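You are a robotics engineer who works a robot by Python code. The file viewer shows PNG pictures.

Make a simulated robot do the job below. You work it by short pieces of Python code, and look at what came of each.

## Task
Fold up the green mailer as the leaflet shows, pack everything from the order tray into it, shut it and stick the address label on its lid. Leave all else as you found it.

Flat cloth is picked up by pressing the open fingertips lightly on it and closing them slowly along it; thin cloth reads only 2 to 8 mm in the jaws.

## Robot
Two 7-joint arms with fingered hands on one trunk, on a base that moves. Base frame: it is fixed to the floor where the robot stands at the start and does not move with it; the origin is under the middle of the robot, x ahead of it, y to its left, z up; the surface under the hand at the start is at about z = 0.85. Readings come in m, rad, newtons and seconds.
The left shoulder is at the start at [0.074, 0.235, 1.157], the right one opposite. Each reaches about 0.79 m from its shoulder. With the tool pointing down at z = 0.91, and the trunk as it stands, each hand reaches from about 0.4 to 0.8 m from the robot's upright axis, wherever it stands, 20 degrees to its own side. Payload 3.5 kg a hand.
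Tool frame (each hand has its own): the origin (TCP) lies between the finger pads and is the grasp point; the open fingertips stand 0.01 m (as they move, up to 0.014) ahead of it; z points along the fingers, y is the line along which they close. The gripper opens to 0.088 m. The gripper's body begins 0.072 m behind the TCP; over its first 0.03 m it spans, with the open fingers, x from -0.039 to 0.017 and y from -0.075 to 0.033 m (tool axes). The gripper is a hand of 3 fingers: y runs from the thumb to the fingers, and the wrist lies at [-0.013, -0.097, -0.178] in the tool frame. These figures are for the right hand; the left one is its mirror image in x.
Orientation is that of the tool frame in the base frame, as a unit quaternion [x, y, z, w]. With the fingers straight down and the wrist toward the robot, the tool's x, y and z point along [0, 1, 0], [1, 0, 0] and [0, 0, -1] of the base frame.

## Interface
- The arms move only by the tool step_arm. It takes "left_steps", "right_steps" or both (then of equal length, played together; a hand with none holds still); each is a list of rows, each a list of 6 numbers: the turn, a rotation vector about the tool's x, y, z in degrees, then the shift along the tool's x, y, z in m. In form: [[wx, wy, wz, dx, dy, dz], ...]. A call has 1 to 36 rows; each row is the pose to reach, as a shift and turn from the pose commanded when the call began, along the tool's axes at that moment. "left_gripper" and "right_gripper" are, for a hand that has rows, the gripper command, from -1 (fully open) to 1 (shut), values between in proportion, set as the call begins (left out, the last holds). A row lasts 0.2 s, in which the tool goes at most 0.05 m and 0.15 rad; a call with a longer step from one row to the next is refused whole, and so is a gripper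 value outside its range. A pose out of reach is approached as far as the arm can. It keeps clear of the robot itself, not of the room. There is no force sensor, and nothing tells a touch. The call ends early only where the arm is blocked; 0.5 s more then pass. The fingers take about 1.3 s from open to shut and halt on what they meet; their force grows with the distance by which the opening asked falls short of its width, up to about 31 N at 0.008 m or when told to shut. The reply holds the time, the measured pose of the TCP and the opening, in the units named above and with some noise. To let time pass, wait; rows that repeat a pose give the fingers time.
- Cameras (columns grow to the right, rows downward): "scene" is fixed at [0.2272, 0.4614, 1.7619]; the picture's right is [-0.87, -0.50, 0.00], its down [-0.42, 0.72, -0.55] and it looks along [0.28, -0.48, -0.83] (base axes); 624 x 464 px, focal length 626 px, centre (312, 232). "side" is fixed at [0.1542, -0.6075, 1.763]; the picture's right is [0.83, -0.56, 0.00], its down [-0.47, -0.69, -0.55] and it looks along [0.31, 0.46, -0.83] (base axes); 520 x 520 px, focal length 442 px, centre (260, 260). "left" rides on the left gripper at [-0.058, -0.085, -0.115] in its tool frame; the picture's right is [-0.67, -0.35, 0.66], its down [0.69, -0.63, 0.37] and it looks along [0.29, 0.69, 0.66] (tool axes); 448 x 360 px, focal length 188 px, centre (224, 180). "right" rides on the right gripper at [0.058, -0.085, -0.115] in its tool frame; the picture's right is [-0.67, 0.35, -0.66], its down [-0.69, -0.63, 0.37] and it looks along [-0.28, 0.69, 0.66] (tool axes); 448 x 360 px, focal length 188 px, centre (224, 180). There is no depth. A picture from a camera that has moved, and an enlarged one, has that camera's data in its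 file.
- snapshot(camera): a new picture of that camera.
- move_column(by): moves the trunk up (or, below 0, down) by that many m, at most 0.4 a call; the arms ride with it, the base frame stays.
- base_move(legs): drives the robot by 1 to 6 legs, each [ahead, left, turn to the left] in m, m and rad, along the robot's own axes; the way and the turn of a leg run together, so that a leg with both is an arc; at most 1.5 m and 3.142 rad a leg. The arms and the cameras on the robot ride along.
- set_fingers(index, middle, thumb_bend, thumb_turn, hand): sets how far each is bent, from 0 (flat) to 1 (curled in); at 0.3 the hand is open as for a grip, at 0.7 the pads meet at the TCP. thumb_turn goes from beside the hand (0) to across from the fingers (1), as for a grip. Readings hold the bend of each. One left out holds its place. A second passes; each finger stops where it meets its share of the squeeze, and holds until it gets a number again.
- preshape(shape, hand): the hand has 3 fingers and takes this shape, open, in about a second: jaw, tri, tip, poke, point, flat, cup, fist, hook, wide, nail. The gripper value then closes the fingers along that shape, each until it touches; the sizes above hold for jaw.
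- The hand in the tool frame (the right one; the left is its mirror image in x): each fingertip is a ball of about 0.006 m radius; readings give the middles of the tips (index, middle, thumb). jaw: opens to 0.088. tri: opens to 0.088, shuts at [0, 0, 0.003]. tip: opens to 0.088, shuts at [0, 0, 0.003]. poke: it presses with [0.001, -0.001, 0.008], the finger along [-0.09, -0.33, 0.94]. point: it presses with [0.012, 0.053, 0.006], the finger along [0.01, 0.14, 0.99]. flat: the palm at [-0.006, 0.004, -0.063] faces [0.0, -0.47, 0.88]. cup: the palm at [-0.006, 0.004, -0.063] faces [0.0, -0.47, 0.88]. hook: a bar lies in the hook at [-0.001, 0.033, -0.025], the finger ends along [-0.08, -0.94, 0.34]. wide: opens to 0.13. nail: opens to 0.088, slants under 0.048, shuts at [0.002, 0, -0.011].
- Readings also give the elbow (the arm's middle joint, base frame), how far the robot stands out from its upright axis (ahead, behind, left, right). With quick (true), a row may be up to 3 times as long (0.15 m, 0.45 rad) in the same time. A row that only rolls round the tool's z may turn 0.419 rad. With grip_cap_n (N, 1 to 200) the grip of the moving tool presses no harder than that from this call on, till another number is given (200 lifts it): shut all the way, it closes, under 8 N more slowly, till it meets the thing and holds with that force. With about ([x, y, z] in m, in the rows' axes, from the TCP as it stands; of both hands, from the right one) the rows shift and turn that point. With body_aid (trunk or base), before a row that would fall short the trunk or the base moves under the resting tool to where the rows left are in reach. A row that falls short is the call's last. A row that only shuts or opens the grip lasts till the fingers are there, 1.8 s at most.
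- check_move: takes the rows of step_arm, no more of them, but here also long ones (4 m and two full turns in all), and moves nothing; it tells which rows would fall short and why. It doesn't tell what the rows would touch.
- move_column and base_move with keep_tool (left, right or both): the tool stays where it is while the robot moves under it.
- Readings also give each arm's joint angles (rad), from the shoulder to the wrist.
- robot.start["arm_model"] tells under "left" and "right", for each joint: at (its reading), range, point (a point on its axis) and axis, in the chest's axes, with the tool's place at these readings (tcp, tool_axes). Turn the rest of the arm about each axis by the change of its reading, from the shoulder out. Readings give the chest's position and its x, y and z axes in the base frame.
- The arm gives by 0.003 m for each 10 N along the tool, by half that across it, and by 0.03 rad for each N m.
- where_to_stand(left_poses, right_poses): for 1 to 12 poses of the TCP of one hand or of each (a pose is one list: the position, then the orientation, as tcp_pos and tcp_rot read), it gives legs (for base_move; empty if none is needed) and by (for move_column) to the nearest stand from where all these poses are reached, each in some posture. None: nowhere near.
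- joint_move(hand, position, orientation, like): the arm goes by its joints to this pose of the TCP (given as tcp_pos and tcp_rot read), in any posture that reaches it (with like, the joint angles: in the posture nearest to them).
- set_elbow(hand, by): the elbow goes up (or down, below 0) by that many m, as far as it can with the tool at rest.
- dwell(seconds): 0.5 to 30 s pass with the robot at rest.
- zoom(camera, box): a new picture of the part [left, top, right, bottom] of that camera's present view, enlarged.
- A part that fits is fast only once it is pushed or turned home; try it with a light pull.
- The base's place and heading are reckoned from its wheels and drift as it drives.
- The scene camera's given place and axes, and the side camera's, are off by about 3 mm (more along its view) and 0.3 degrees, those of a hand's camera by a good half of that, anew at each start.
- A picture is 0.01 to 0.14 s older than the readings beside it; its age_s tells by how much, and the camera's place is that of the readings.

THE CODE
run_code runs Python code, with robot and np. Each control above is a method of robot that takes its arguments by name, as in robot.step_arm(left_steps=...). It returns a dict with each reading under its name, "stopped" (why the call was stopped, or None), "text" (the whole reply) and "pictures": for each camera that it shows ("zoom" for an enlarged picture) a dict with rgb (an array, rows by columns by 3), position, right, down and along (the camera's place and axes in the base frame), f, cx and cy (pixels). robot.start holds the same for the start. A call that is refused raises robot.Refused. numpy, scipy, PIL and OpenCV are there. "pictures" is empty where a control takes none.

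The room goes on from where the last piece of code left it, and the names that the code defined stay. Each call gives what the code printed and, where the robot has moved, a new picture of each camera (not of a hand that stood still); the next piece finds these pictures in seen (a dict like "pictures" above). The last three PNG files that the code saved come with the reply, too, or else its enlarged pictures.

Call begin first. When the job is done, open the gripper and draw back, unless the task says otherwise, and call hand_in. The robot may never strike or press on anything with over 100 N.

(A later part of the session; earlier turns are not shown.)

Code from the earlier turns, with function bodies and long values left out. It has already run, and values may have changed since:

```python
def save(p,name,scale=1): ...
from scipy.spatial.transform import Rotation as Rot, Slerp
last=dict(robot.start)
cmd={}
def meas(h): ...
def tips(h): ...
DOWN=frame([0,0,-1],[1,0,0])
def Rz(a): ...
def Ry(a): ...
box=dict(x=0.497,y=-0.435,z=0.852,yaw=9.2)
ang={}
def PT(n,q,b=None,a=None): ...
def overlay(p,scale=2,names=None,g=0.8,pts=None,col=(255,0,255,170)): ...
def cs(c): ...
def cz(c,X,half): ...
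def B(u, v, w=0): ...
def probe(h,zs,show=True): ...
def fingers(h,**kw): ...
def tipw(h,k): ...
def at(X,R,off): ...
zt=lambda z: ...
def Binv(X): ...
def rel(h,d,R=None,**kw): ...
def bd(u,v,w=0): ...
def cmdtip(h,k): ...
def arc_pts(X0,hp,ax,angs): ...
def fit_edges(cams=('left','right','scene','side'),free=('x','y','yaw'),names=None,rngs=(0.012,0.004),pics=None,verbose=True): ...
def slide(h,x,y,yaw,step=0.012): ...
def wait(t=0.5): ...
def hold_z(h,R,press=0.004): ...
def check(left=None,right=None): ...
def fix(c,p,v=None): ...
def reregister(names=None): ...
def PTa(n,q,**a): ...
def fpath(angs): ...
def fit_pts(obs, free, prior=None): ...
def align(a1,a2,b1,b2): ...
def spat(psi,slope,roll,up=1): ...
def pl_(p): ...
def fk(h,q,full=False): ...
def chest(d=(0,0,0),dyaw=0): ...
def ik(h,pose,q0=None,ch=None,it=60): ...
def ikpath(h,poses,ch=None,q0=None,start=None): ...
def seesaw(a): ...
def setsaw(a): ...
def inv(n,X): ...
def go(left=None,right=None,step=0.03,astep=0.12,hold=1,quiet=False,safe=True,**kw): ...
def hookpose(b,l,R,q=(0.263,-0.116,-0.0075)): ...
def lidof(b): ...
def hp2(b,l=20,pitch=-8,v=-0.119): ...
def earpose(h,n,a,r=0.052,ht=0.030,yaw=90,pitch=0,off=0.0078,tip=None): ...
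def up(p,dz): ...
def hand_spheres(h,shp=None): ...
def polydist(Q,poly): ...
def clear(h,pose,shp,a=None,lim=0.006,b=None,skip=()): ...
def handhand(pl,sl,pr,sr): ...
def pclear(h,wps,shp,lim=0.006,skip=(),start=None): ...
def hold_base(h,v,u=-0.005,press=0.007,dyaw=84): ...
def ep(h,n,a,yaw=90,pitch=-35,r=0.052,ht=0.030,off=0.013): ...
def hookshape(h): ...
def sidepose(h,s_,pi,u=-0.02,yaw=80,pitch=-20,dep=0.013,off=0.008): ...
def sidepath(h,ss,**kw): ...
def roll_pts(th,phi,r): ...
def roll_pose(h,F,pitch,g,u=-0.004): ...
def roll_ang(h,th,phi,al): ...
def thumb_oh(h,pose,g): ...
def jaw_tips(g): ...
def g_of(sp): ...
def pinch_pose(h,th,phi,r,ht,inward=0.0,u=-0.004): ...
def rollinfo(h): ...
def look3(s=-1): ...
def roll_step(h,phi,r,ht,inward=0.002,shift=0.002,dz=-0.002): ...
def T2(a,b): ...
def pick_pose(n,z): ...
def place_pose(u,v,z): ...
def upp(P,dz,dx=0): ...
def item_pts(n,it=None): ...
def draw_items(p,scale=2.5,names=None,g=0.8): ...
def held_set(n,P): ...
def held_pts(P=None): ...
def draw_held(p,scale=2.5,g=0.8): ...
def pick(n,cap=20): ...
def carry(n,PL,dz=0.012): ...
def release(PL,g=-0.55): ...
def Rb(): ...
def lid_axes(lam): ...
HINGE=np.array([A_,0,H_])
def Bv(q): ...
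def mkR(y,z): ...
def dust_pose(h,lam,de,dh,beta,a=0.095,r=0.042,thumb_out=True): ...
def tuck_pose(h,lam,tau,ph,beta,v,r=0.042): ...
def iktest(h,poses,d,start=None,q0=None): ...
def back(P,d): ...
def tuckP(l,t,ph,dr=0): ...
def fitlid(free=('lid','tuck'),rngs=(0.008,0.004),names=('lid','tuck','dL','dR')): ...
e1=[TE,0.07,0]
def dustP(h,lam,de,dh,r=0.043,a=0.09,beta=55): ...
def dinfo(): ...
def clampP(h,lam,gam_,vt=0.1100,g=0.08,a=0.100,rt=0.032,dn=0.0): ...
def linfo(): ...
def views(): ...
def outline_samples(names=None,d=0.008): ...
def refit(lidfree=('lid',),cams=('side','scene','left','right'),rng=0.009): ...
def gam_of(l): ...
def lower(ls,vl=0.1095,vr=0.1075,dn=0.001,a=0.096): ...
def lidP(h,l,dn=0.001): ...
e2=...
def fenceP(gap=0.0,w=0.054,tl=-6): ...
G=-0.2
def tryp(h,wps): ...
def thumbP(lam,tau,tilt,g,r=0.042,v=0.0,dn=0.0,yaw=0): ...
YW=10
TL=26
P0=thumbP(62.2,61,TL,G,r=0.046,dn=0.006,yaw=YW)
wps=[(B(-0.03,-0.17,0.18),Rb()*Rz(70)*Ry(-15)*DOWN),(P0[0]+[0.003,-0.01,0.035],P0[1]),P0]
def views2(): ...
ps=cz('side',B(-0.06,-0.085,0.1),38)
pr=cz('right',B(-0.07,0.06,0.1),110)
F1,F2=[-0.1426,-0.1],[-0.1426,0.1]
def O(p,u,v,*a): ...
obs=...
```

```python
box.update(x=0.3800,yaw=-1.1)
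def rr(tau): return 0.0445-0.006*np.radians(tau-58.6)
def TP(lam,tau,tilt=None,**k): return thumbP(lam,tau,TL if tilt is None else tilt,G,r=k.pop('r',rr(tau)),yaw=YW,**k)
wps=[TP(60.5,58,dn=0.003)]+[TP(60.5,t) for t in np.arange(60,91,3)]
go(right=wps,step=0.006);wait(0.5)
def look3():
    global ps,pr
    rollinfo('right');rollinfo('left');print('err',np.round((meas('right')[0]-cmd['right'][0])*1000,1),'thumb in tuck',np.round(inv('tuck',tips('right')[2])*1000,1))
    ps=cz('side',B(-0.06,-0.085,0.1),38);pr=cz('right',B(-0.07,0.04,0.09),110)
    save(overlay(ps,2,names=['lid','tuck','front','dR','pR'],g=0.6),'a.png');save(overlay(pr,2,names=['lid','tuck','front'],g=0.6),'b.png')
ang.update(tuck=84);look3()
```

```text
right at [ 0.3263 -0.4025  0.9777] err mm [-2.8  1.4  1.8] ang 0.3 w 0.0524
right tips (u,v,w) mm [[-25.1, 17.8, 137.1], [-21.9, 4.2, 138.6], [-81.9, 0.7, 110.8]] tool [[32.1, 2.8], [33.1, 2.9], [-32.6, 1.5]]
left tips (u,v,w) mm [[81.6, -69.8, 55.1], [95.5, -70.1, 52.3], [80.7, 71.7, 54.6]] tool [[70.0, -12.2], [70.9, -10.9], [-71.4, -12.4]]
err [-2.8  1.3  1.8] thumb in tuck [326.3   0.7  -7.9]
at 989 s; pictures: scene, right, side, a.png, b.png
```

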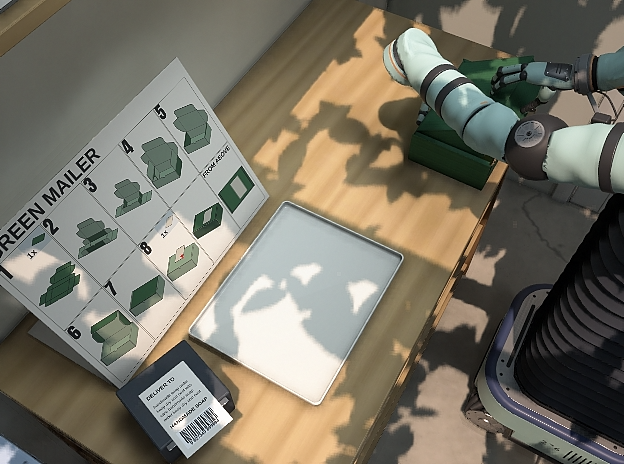

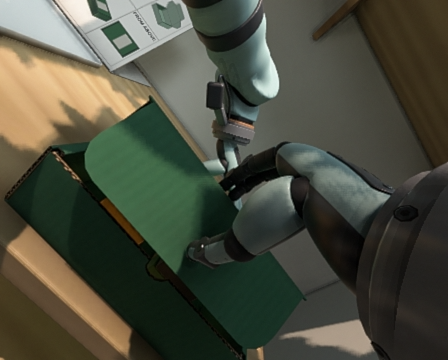

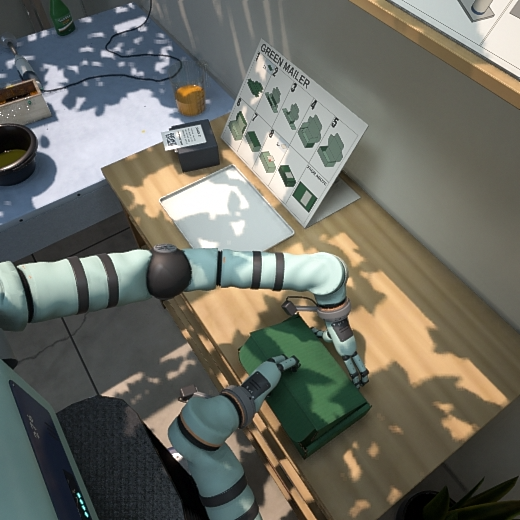

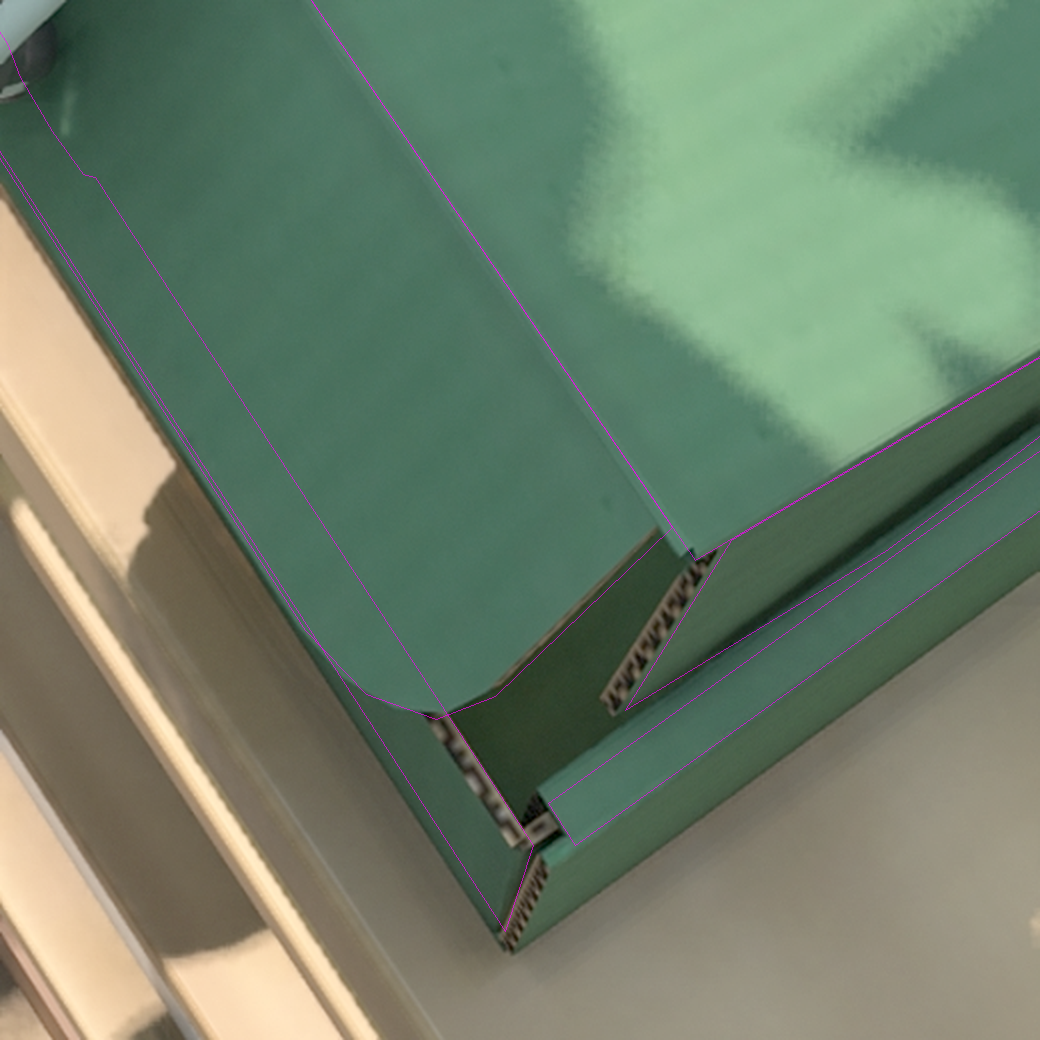

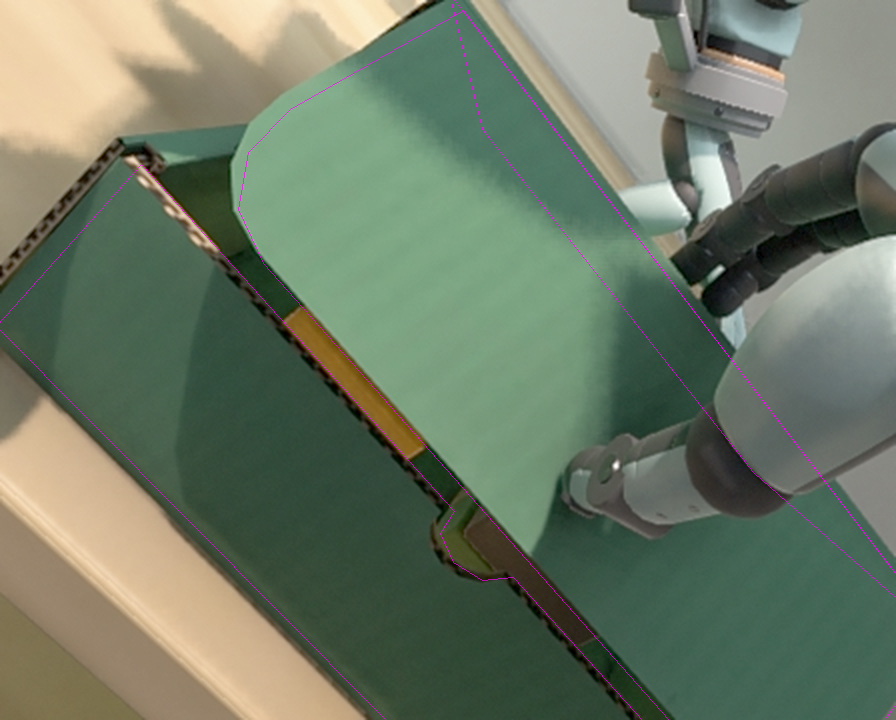

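```python
wps=[TP(60.5,t,r=rr(t)+0.002*(t-90)/21) for t in np.arange(93,112,3)]
print(clear('right',wps[-1],0.053,{'lid':60.5,'tuck':111},lim=0.012))
go(right=wps,step=0.005);wait(0.5)
ang.update(tuck=104);look3()
print('tip',np.round(Binv(PT('tuck',[0.3494,0]))*1000,1))
```

```text
index-lid:9 indextip-lid:3 middletip-lid:5 thumb-tuck:4 thumbtip-tuck:-0
right at [ 0.3402 -0.4024  0.97  ] err mm [-2.3  1.8  1.3] ang 0.4 w 0.0534
right tips (u,v,w) mm [[-11.1, 18.3, 129.3], [-7.9, 4.8, 130.7], [-67.3, 1.6, 101.2]] tool [[32.1, 2.8], [33.1, 2.9], [-32.7, 3.3]]
left tips (u,v,w) mm [[81.4, -69.6, 55.1], [95.3, -70.0, 52.4], [82.0, 71.9, 55.4]] tool [[70.0, -12.2], [70.9, -10.9], [-71.4, -13.5]]
err [-2.2  1.8  1.1] thumb in tuck [326.7   1.6  -4.3]
tip [-69.   -0.   78.1]
at 992 s; pictures: scene, right, side, a.png, b.png
```

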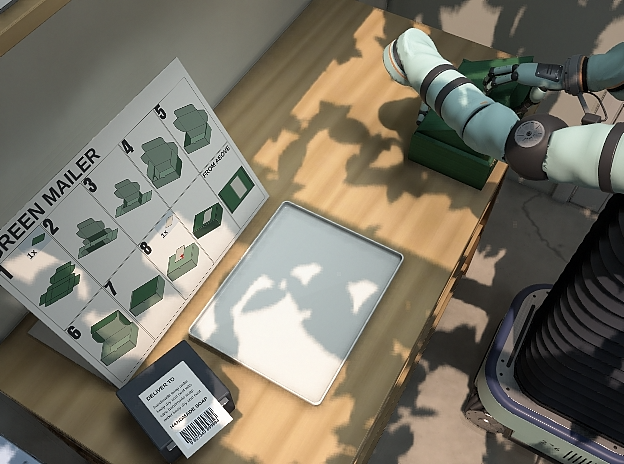

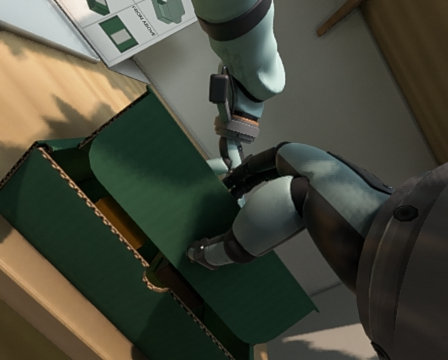

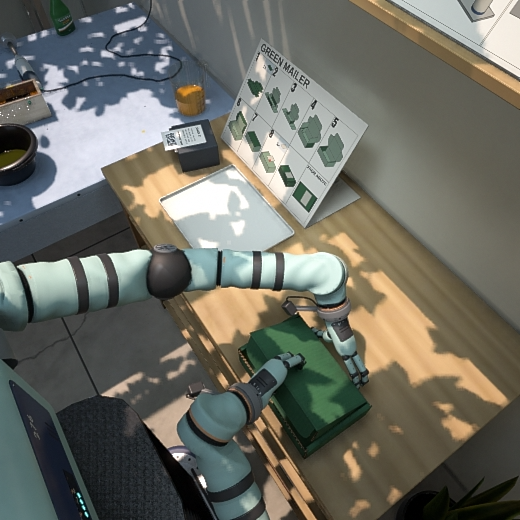

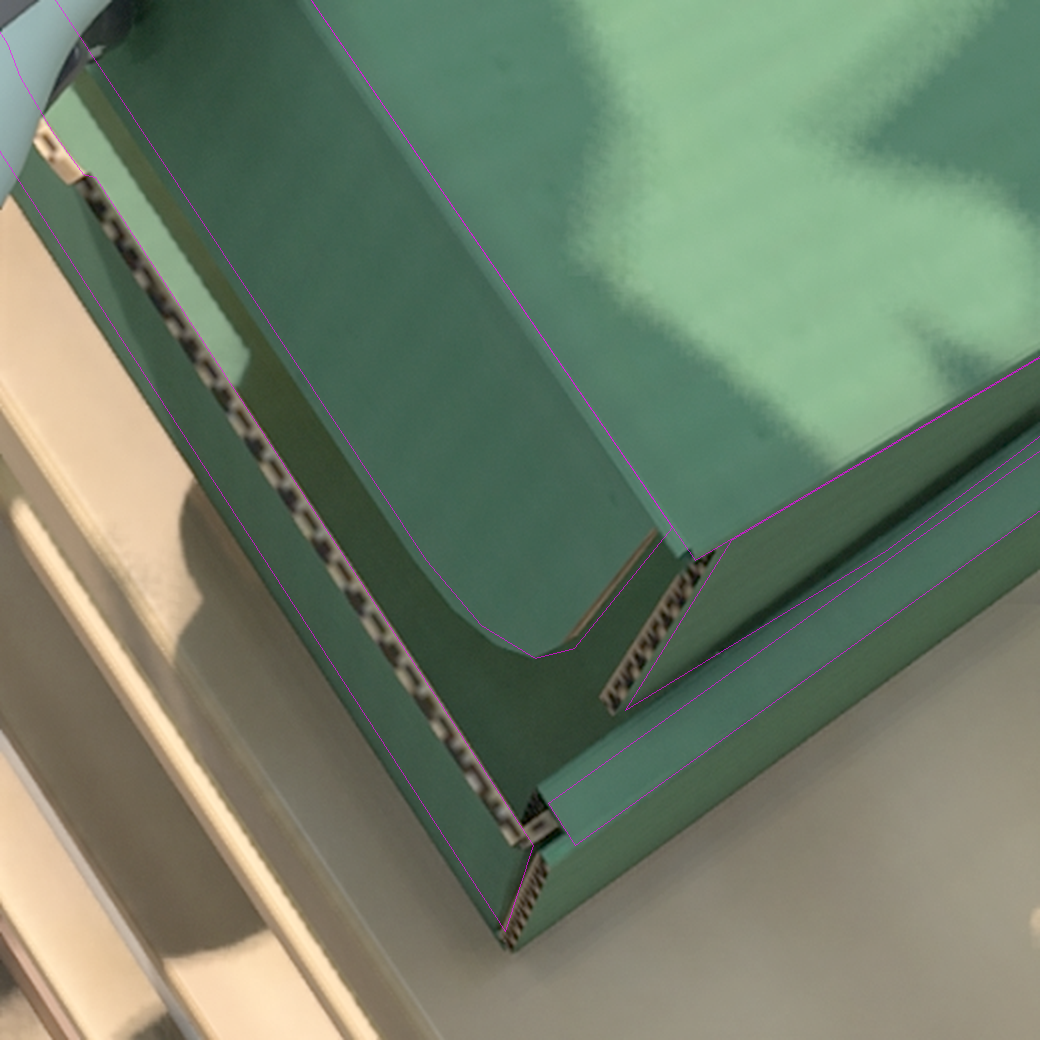

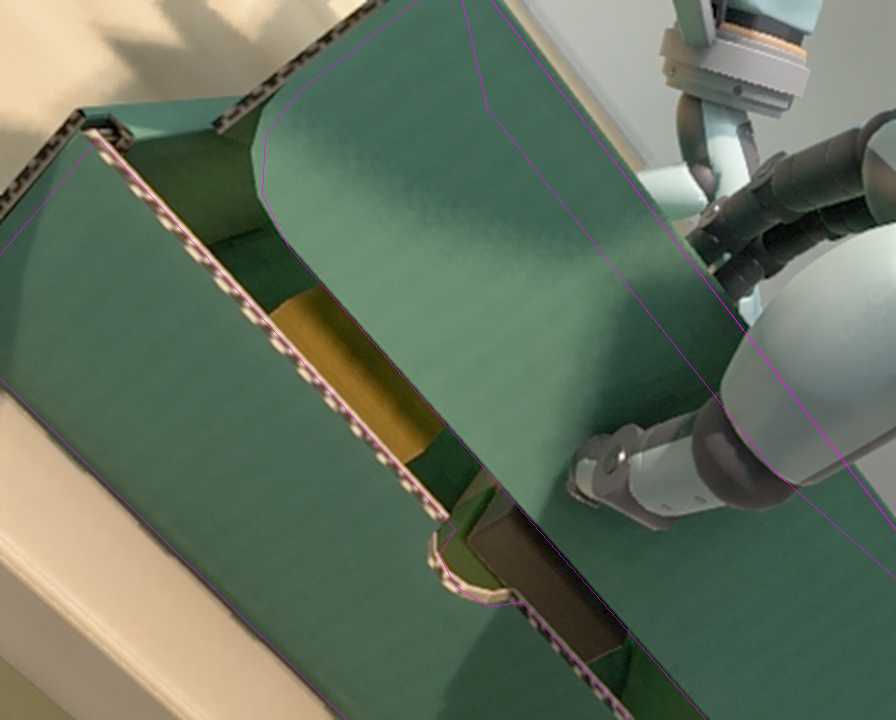

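```python
RT=rr(111)+0.002
wps=[TP(l,111-0.1*(l-60.5),tilt=TL+0.6*(l-60.5),r=RT) for l in np.arange(61.5,71.1,1.0)]
for l,w in zip(np.arange(61.5,71.1,1.0)[::3],wps[::3]): print(l,clear('right',w,0.053,{'lid':l,'tuck':111},lim=0.008))
go(right=wps,step=0.004);wait(0.5)
ang.update(tuck=103.5,lid=70);look3()
print('tip',np.round(Binv(PT('tuck',[0.3494,0]))*1000,1))
```

```text
61.5 indextip-lid:3 middletip-lid:5 thumb-tuck:4 thumbtip-tuck:-0
64.5 index-lid:8 indextip-lid:2 middletip-lid:4 thumb-tuck:4 thumbtip-tuck:0
67.5 index-lid:7 indextip-lid:1 middletip-lid:3 thumb-tuck:4 thumbtip-tuck:0
70.5 thumbtip-front:7 index-lid:6 indextip-lid:0 middletip-lid:2 thumb-tuck:4 thumbtip-tuck:0
right at [ 0.3343 -0.4036  0.9489] err mm [-2.2  0.4  2. ] ang 0.3 w 0.0525
right tips (u,v,w) mm [[-18.5, 17.5, 109.9], [-15.2, 3.4, 112.8], [-71.7, 0.3, 77.4]] tool [[31.3, 3.6], [33.1, 2.9], [-33.1, 3.3]]
left tips (u,v,w) mm [[81.5, -69.7, 55.3], [95.4, -70.1, 52.6], [82.1, 71.8, 55.6]] tool [[70.0, -12.2], [70.9, -10.9], [-71.4, -13.5]]
err [-2.1  0.5  1.9] thumb in tuck [327.5   0.3  -4.9]
tip [-69.2  -0.   55.1]
at 995 s; pictures: scene, right, side, a.png, b.png
```

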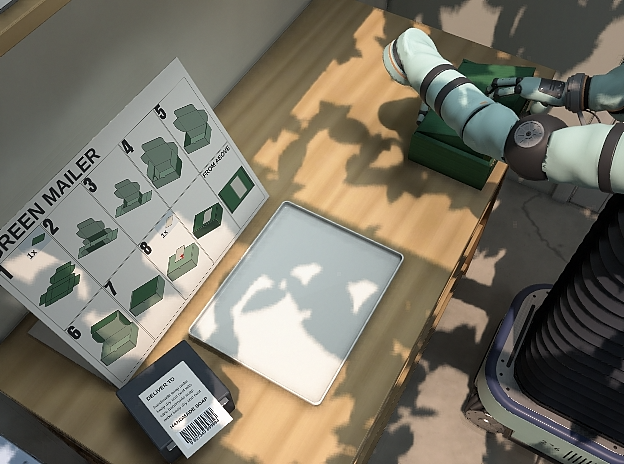

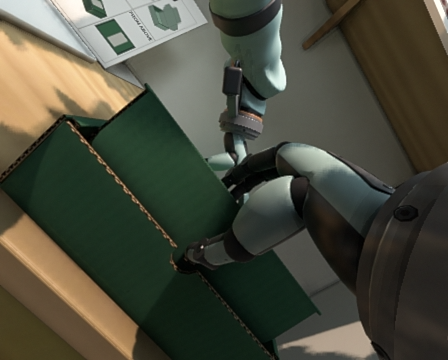

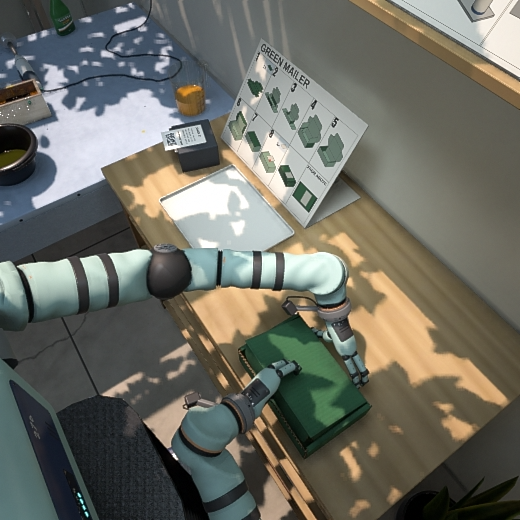

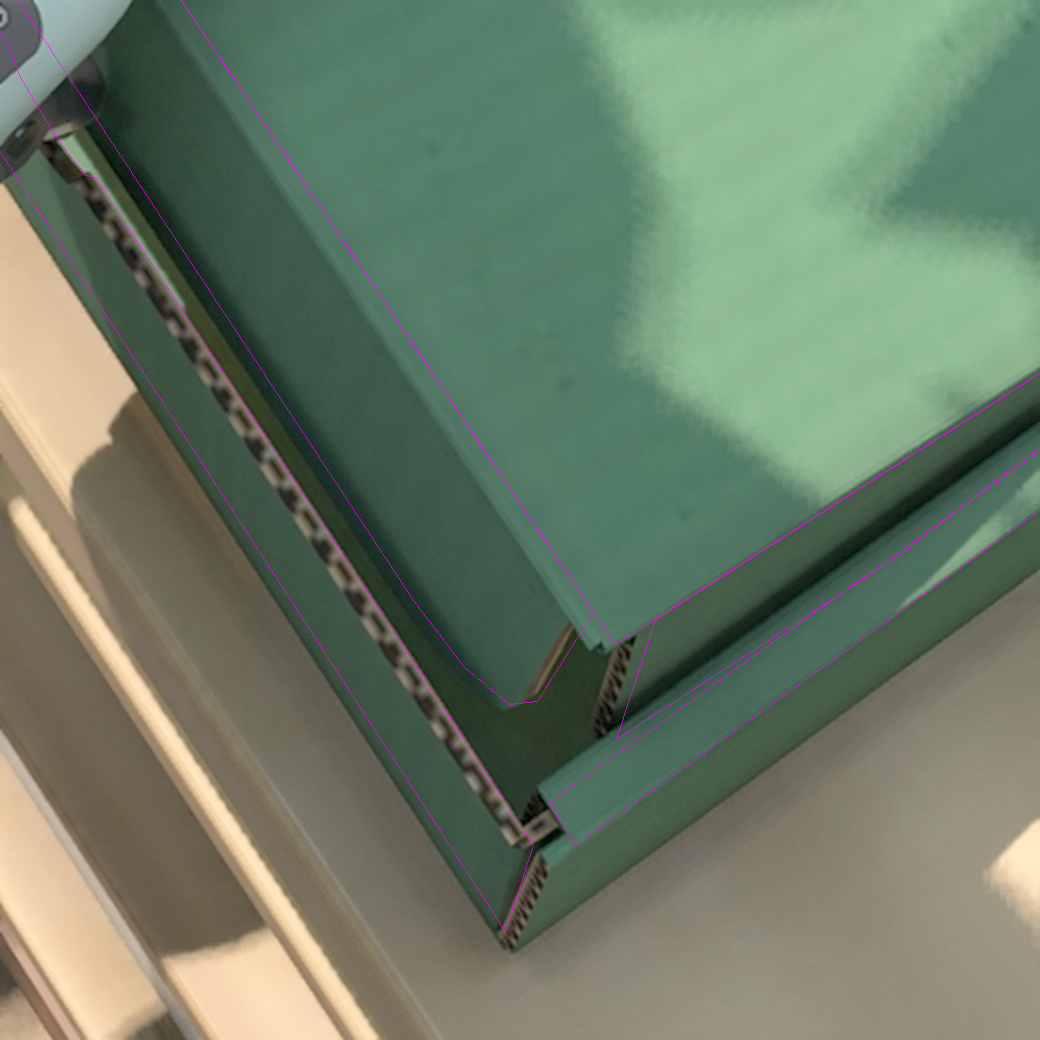

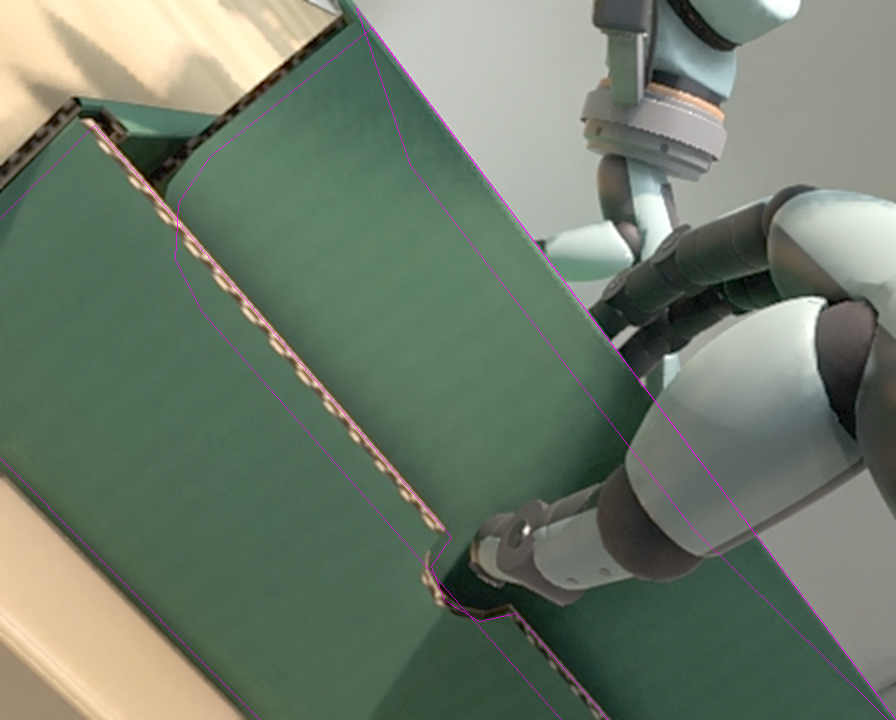

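```python
print(last['right_bend'])
fingers('right',thumb_bend=0.27);wait(0.5)
ang.update(tuck=100.5,lid=70.5);look3()
```

```text
[0.46, 0.46, 0.43, 0.99]
right [0.49, 0.48, 0.36, 1.0] [[0.0046, 0.0287, 0.0032], [-0.0085, 0.0301, 0.0026], [-0.0033, -0.0501, 0.0005]]
right tips (u,v,w) mm [[-20.2, 16.6, 107.7], [-17.3, 4.0, 110.2], [-86.2, -5.2, 69.7]] tool [[28.7, 3.2], [30.1, 2.6], [-50.1, 0.5]]
left tips (u,v,w) mm [[82.5, -70.5, 54.4], [95.4, -70.1, 52.3], [81.8, 71.8, 55.3]] tool [[70.8, -11.7], [70.9, -10.9], [-71.4, -13.5]]
err [-1.5  1.3  0.5] thumb in tuck [336.2  -5.2 -16.1]
at 997 s; pictures: scene, right, side, a.png, b.png
```

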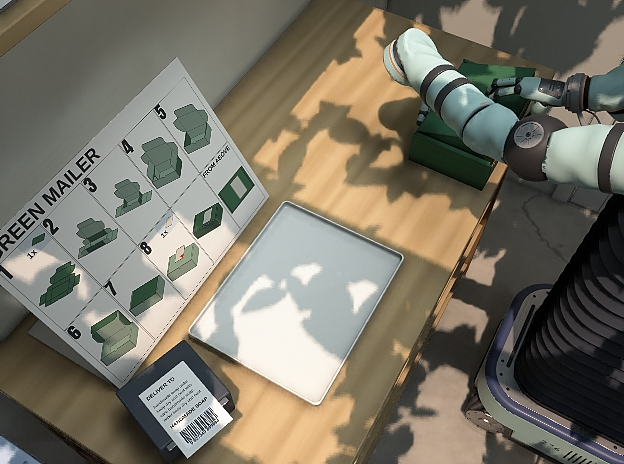

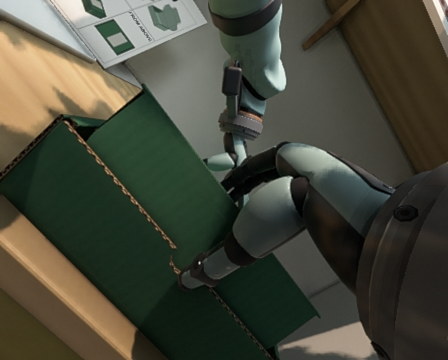

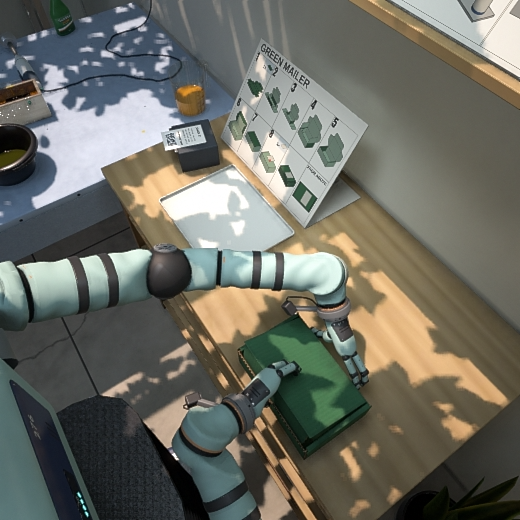

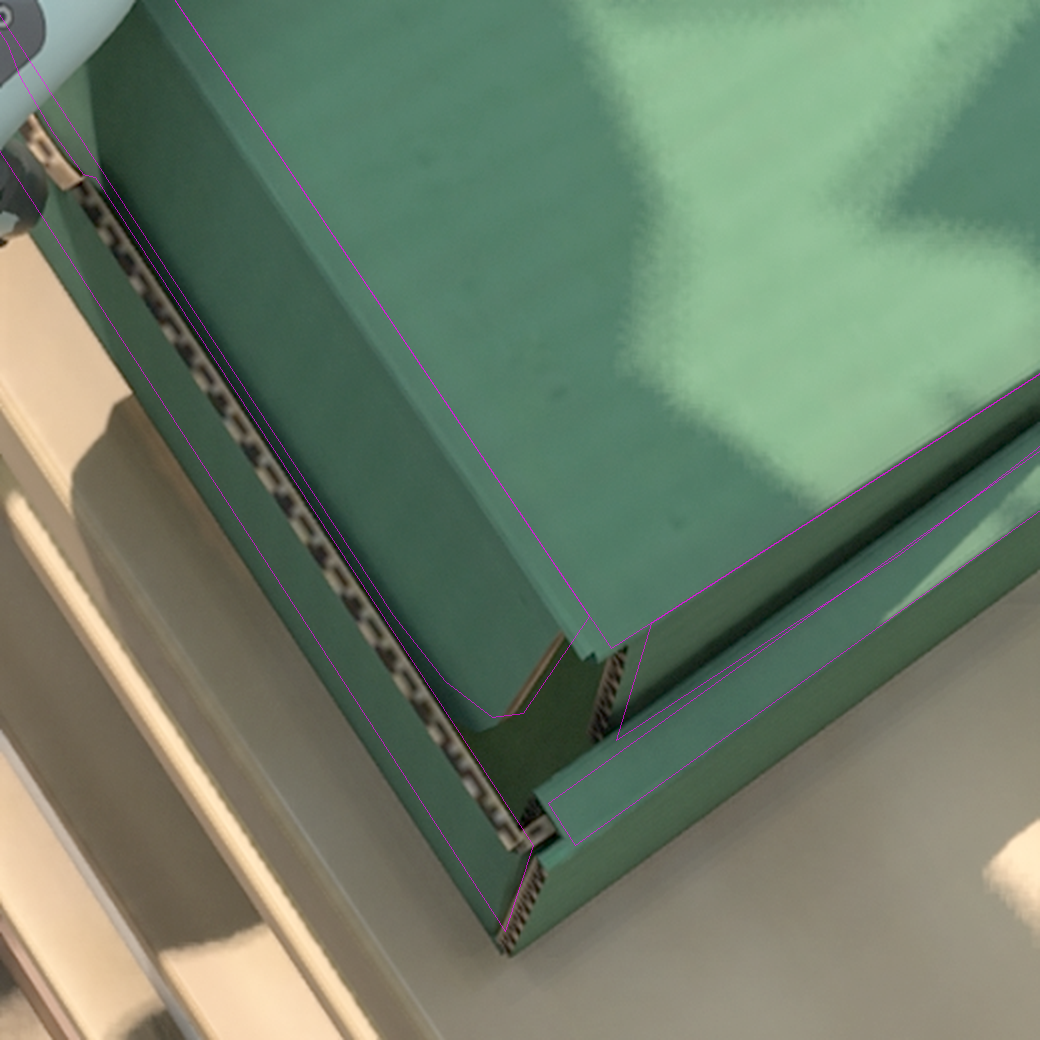

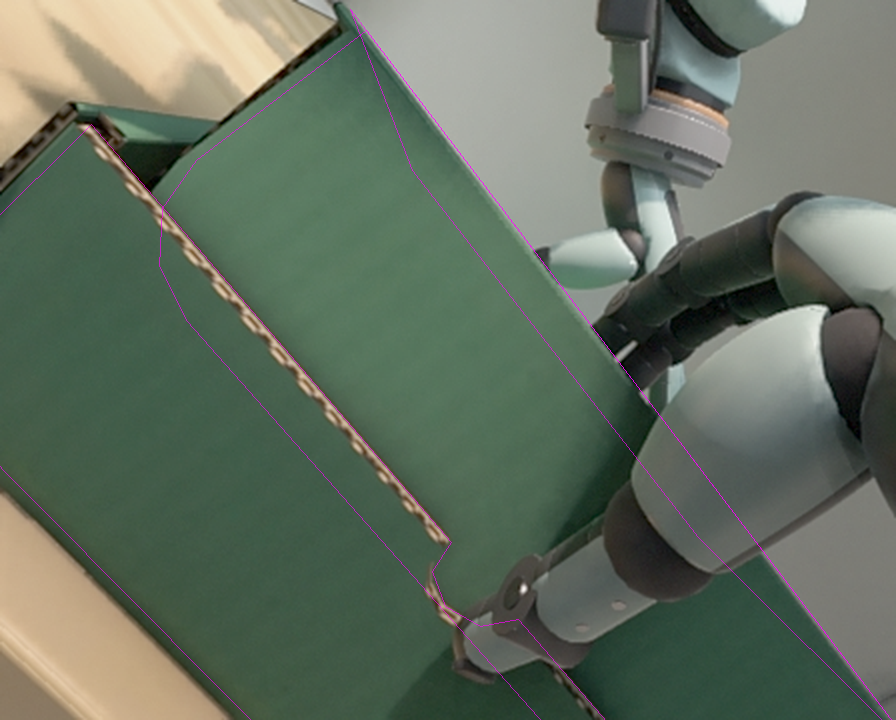

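```python
PS=cmd['right'];I0=Binv(PS[0]+PS[1].apply([0.0046,0.0287,0.0032]))
def pressP(d):
    q=I0-HINGE;c,s=np.cos(np.radians(d)),np.sin(np.radians(d))
    X=HINGE+np.array([q[0]*c-q[2]*s,q[1],q[0]*s+q[2]*c])
    R=Rot.from_rotvec(Rb().apply([0,1,0])*np.radians(0.3*d))*PS[1]
    return (Bv(X)-R.apply([0.0046,0.0287,0.0032]),R)
print(np.round(I0*1000,1),np.round(Binv(pressP(19)[0]+pressP(19)[1].apply([0.0046,0.0287,0.0032]))*1000,1),pressP(19)[1].apply([0,1,0]),tryp('right',[pressP(10),pressP(21)]))
d0=0
for d in (5,10,14,17):
    go(right=[pressP(x) for x in np.arange(d0+1,d+0.1,1)],step=0.004,quiet=True,hold=1);d0=d
    print(d,'err',np.round((meas('right')[0]-cmd['right'][0])*1000,1),end=' ');rollinfo('right')
ang.update(tuck=92,lid=87);look3()
```

```text
[-18.7  15.2 107.3] [-26.2  15.2  75.1] [0.886  0.1567 0.4363] 2 rows: every row is in reach
right 
5 err [-0.9 -0.6  1.8] right tips (u,v,w) mm [[-21.6, 15.6, 102.0], [-19.8, 2.0, 103.3], [-89.6, -7.0, 64.4]] tool [[30.3, 2.8], [30.1, 2.6], [-50.1, 0.5]]
10 err [-2.1  0.3  1.8] right tips (u,v,w) mm [[-25.1, 16.5, 93.6], [-23.2, 2.9, 94.9], [-93.8, -6.1, 57.6]] tool [[30.3, 2.8], [30.1, 2.6], [-50.1, 0.5]]
14 err [-1.9  0.5  0.4] right tips (u,v,w) mm [[-26.1, 16.7, 85.4], [-24.3, 3.0, 86.6], [-95.7, -5.9, 50.7]] tool [[30.3, 2.8], [30.1, 2.6], [-50.1, 0.5]]
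17 err [-1.   1.7  0.1] right tips (u,v,w) mm [[-25.8, 17.8, 79.8], [-24.0, 4.2, 81.0], [-96.0, -4.6, 46.4]] tool [[30.3, 2.8], [30.1, 2.6], [-50.1, 0.5]]
right tips (u,v,w) mm [[-25.8, 17.8, 79.8], [-24.0, 4.2, 81.0], [-96.0, -4.6, 46.4]] tool [[30.3, 2.8], [30.1, 2.6], [-50.1, 0.5]]
left tips (u,v,w) mm [[82.6, -70.5, 54.4], [95.5, -70.1, 52.3], [81.9, 71.8, 55.3]] tool [[70.8, -11.7], [70.9, -10.9], [-71.4, -13.5]]
err [-1.   1.7  0.1] thumb in tuck [316.1  -4.6 -25. ]
at 1002 s; pictures: scene, right, side, a.png, b.png
```

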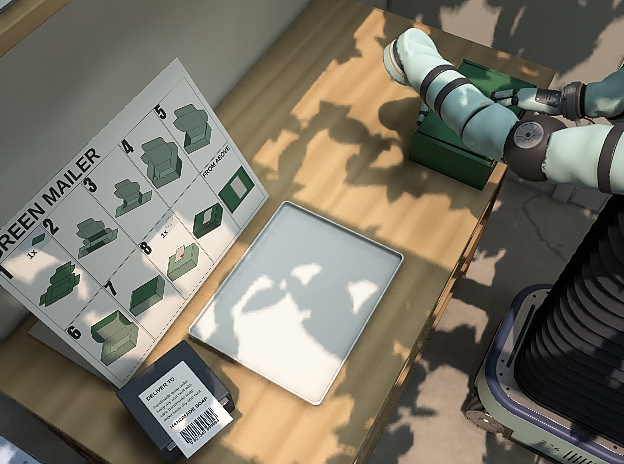

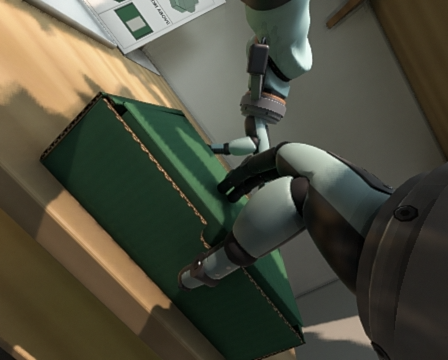

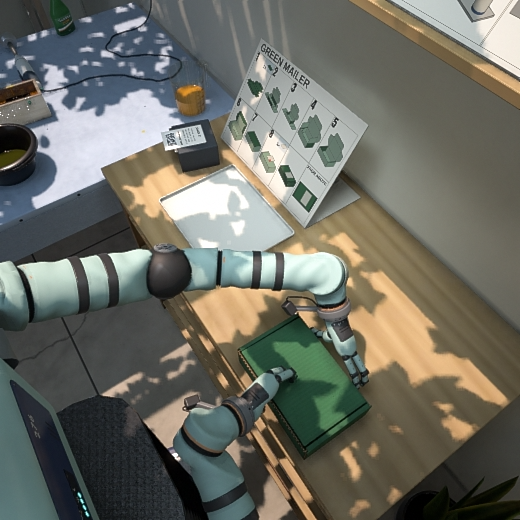

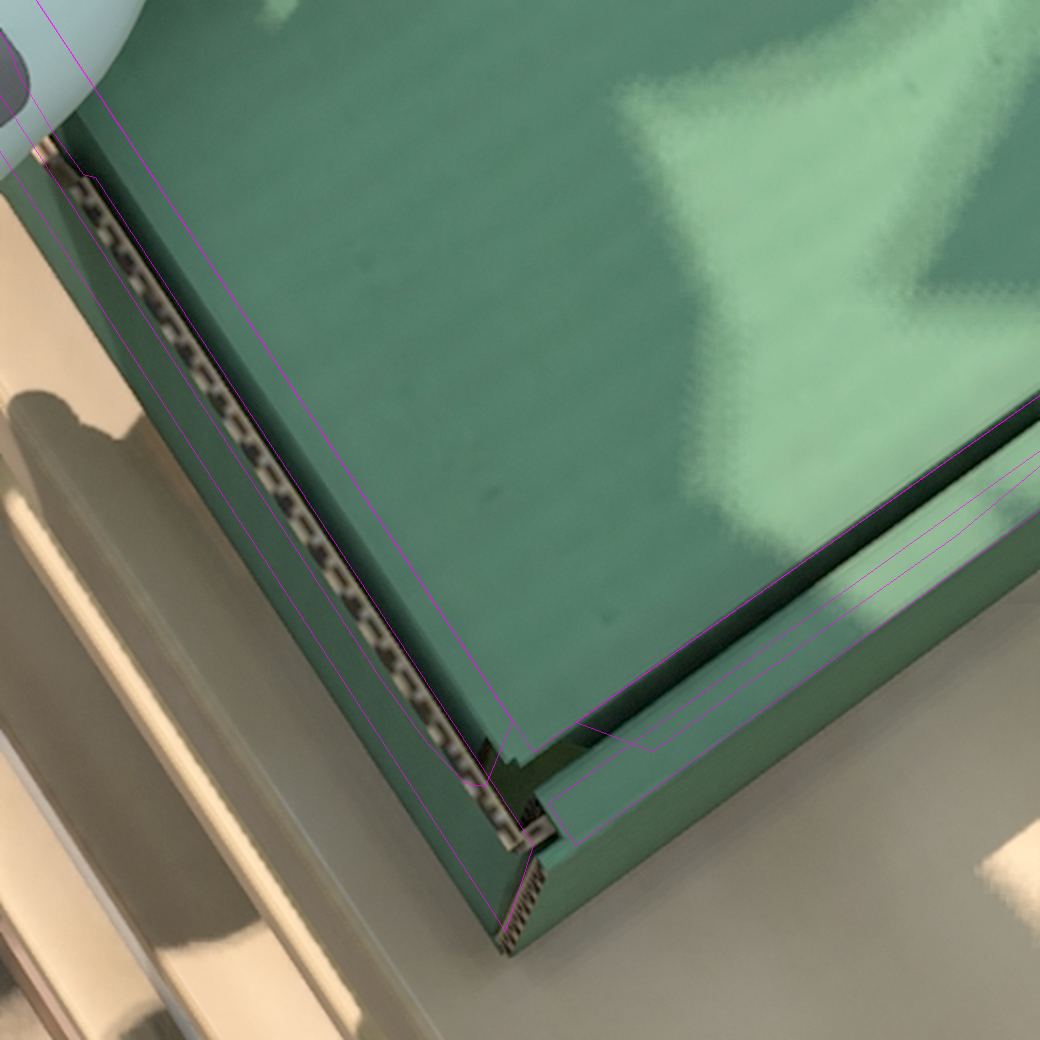

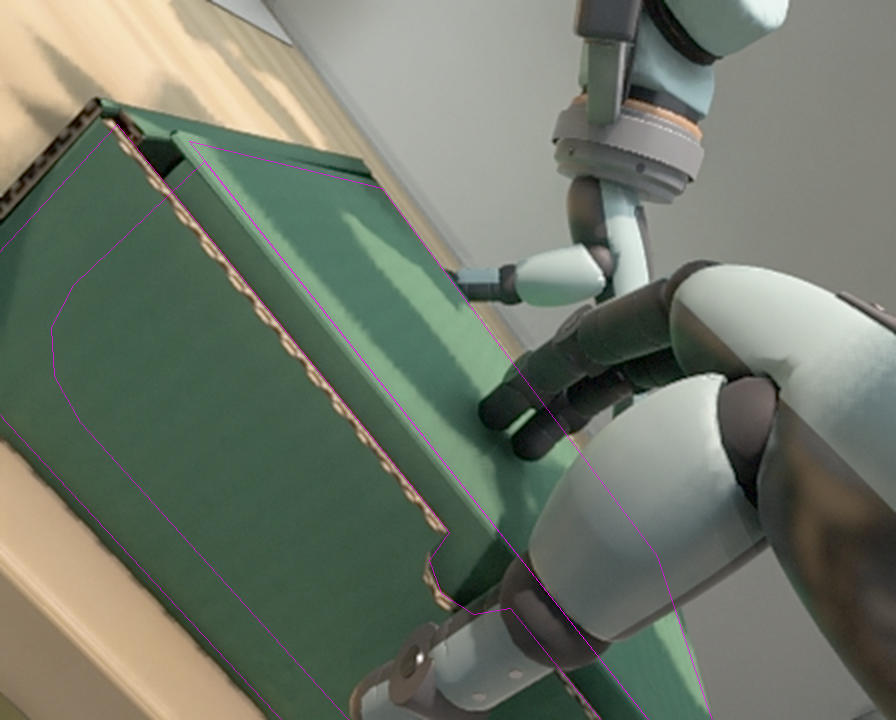

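```python
for d in (18.5,20,21,22,23):
    go(right=pressP(d),step=0.004,quiet=True,hold=2)
    e=(meas('right')[0]-cmd['right'][0])*1000
    print(d,'err',np.round(e,1),end=' ');rollinfo('right')
    if e[2]>3: break
ang.update(tuck=88,lid=91);look3()
```

```text
18.5 err [-0.6  1.1  0.6] right tips (u,v,w) mm [[-26.5, 16.7, 76.5], [-23.8, 3.7, 78.9], [-96.0, -5.4, 44.8]] tool [[29.0, 3.5], [30.1, 2.6], [-50.1, 0.5]]
20 err [-1.5  1.7  1.1] right tips (u,v,w) mm [[-26.9, 17.6, 75.5], [-24.8, 4.3, 76.6], [-97.4, -4.8, 43.2]] tool [[30.1, 2.7], [30.1, 2.6], [-50.1, 0.5]]
21 err [-1.3  0.9  1.1] right tips (u,v,w) mm [[-26.9, 16.8, 73.9], [-24.8, 3.5, 75.0], [-97.3, -5.6, 41.6]] tool [[30.1, 2.7], [30.1, 2.6], [-50.1, 0.5]]
22 err [-1.8  1.2  1.2] right tips (u,v,w) mm [[-27.3, 17.1, 72.3], [-23.9, 3.0, 73.7], [-97.9, -5.3, 40.3]] tool [[30.1, 2.7], [31.3, 2.9], [-50.1, 0.5]]
23 err [-3.   0.7  3.8] right tips (u,v,w) mm [[-27.6, 17.3, 73.6], [-25.1, 2.5, 74.6], [-99.3, -5.8, 41.4]] tool [[31.3, 2.8], [31.3, 2.9], [-50.1, 0.5]]
right tips (u,v,w) mm [[-27.6, 17.3, 73.6], [-25.1, 2.5, 74.6], [-99.3, -5.8, 41.4]] tool [[31.3, 2.8], [31.3, 2.9], [-50.1, 0.5]]
left tips (u,v,w) mm [[81.7, -70.0, 54.7], [94.5, -69.6, 52.5], [80.5, 72.2, 55.4]] tool [[70.8, -11.7], [70.9, -10.9], [-71.4, -13.0]]
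err [-3.   0.7  3.8] thumb in tuck [311.1  -5.8 -28.2]
at 1006 s; pictures: scene, right, side, a.png, b.png
```

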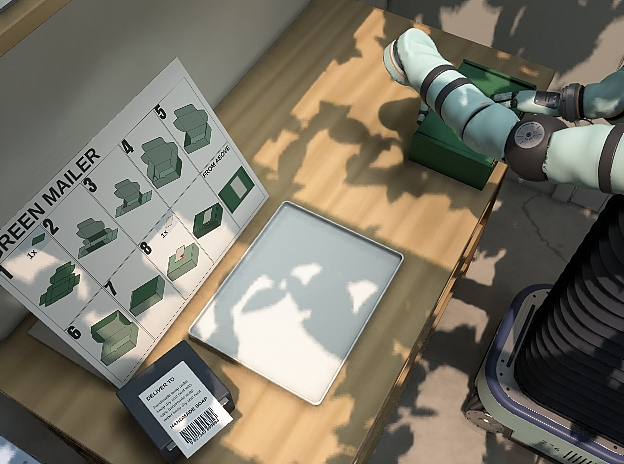

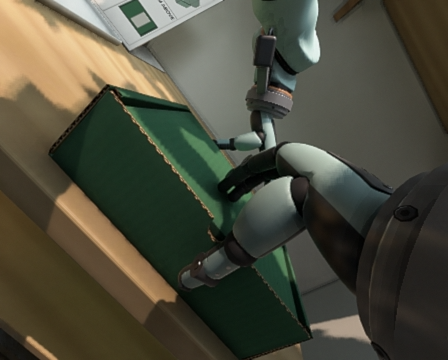

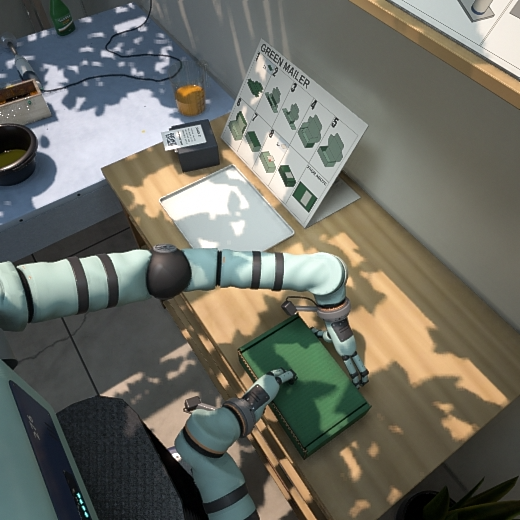

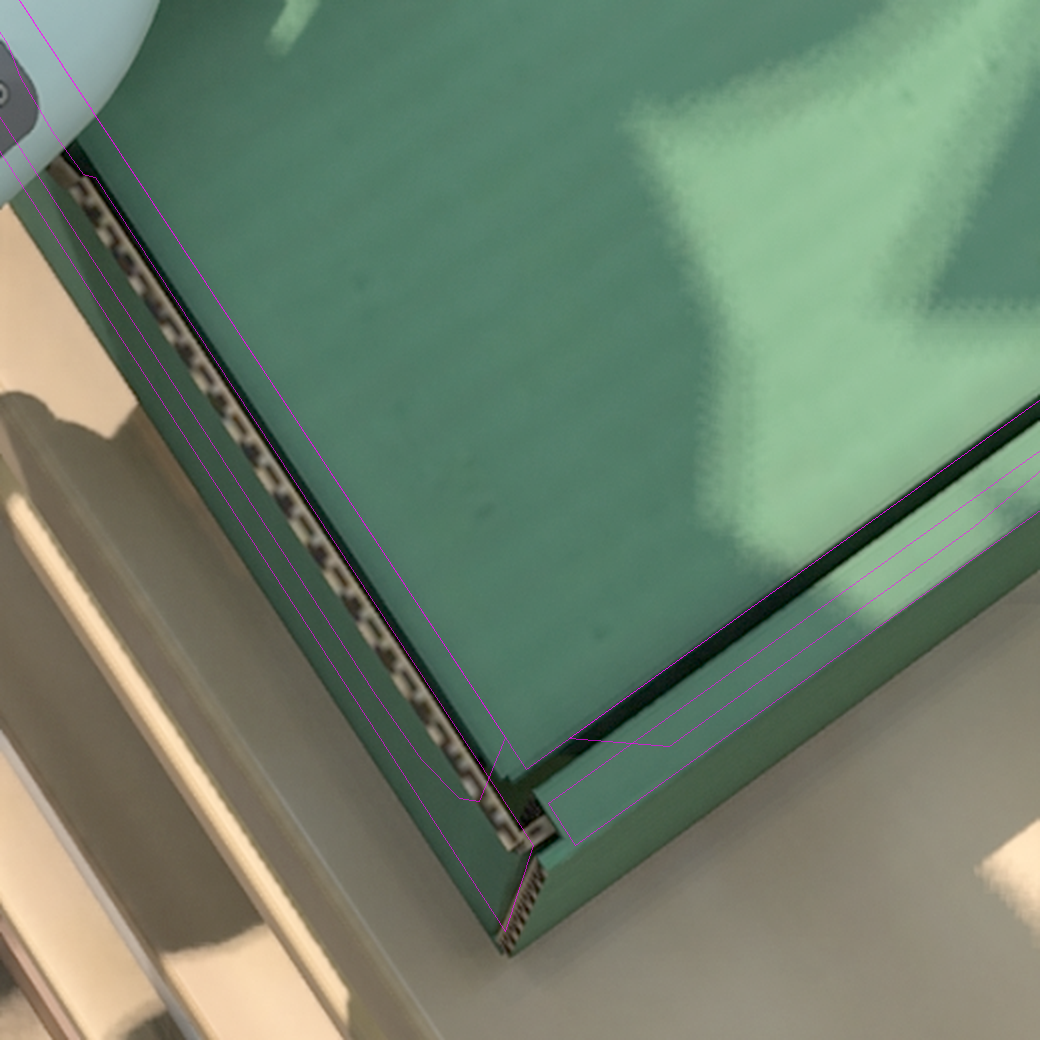

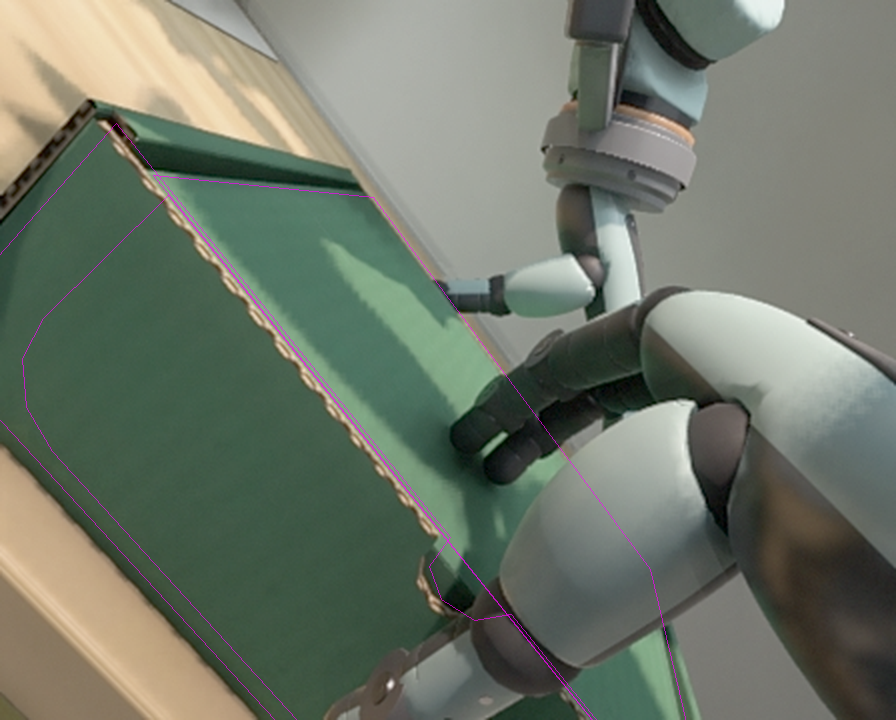

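```python
wait(3)
go(right=[pressP(x) for x in (21,19,17,15,12,8)],step=0.004,quiet=True);wait(2)
ang.update(tuck=88,lid=90);look3()
```

```text
right tips (u,v,w) mm [[-25.9, 17.4, 94.5], [-22.4, 4.5, 97.4], [-94.0, -4.0, 59.1]] tool [[27.6, 3.4], [29.7, 2.7], [-51.7, 0.3]]
left tips (u,v,w) mm [[82.2, -70.1, 54.5], [95.0, -69.7, 52.3], [81.0, 72.1, 55.2]] tool [[70.8, -11.7], [70.9, -10.9], [-71.4, -13.0]]
err [-1.8  2.2  1.2] thumb in tuck [296.3  -4.  -22.9]
at 1013 s; pictures: scene, right, side, a.png, b.png
```

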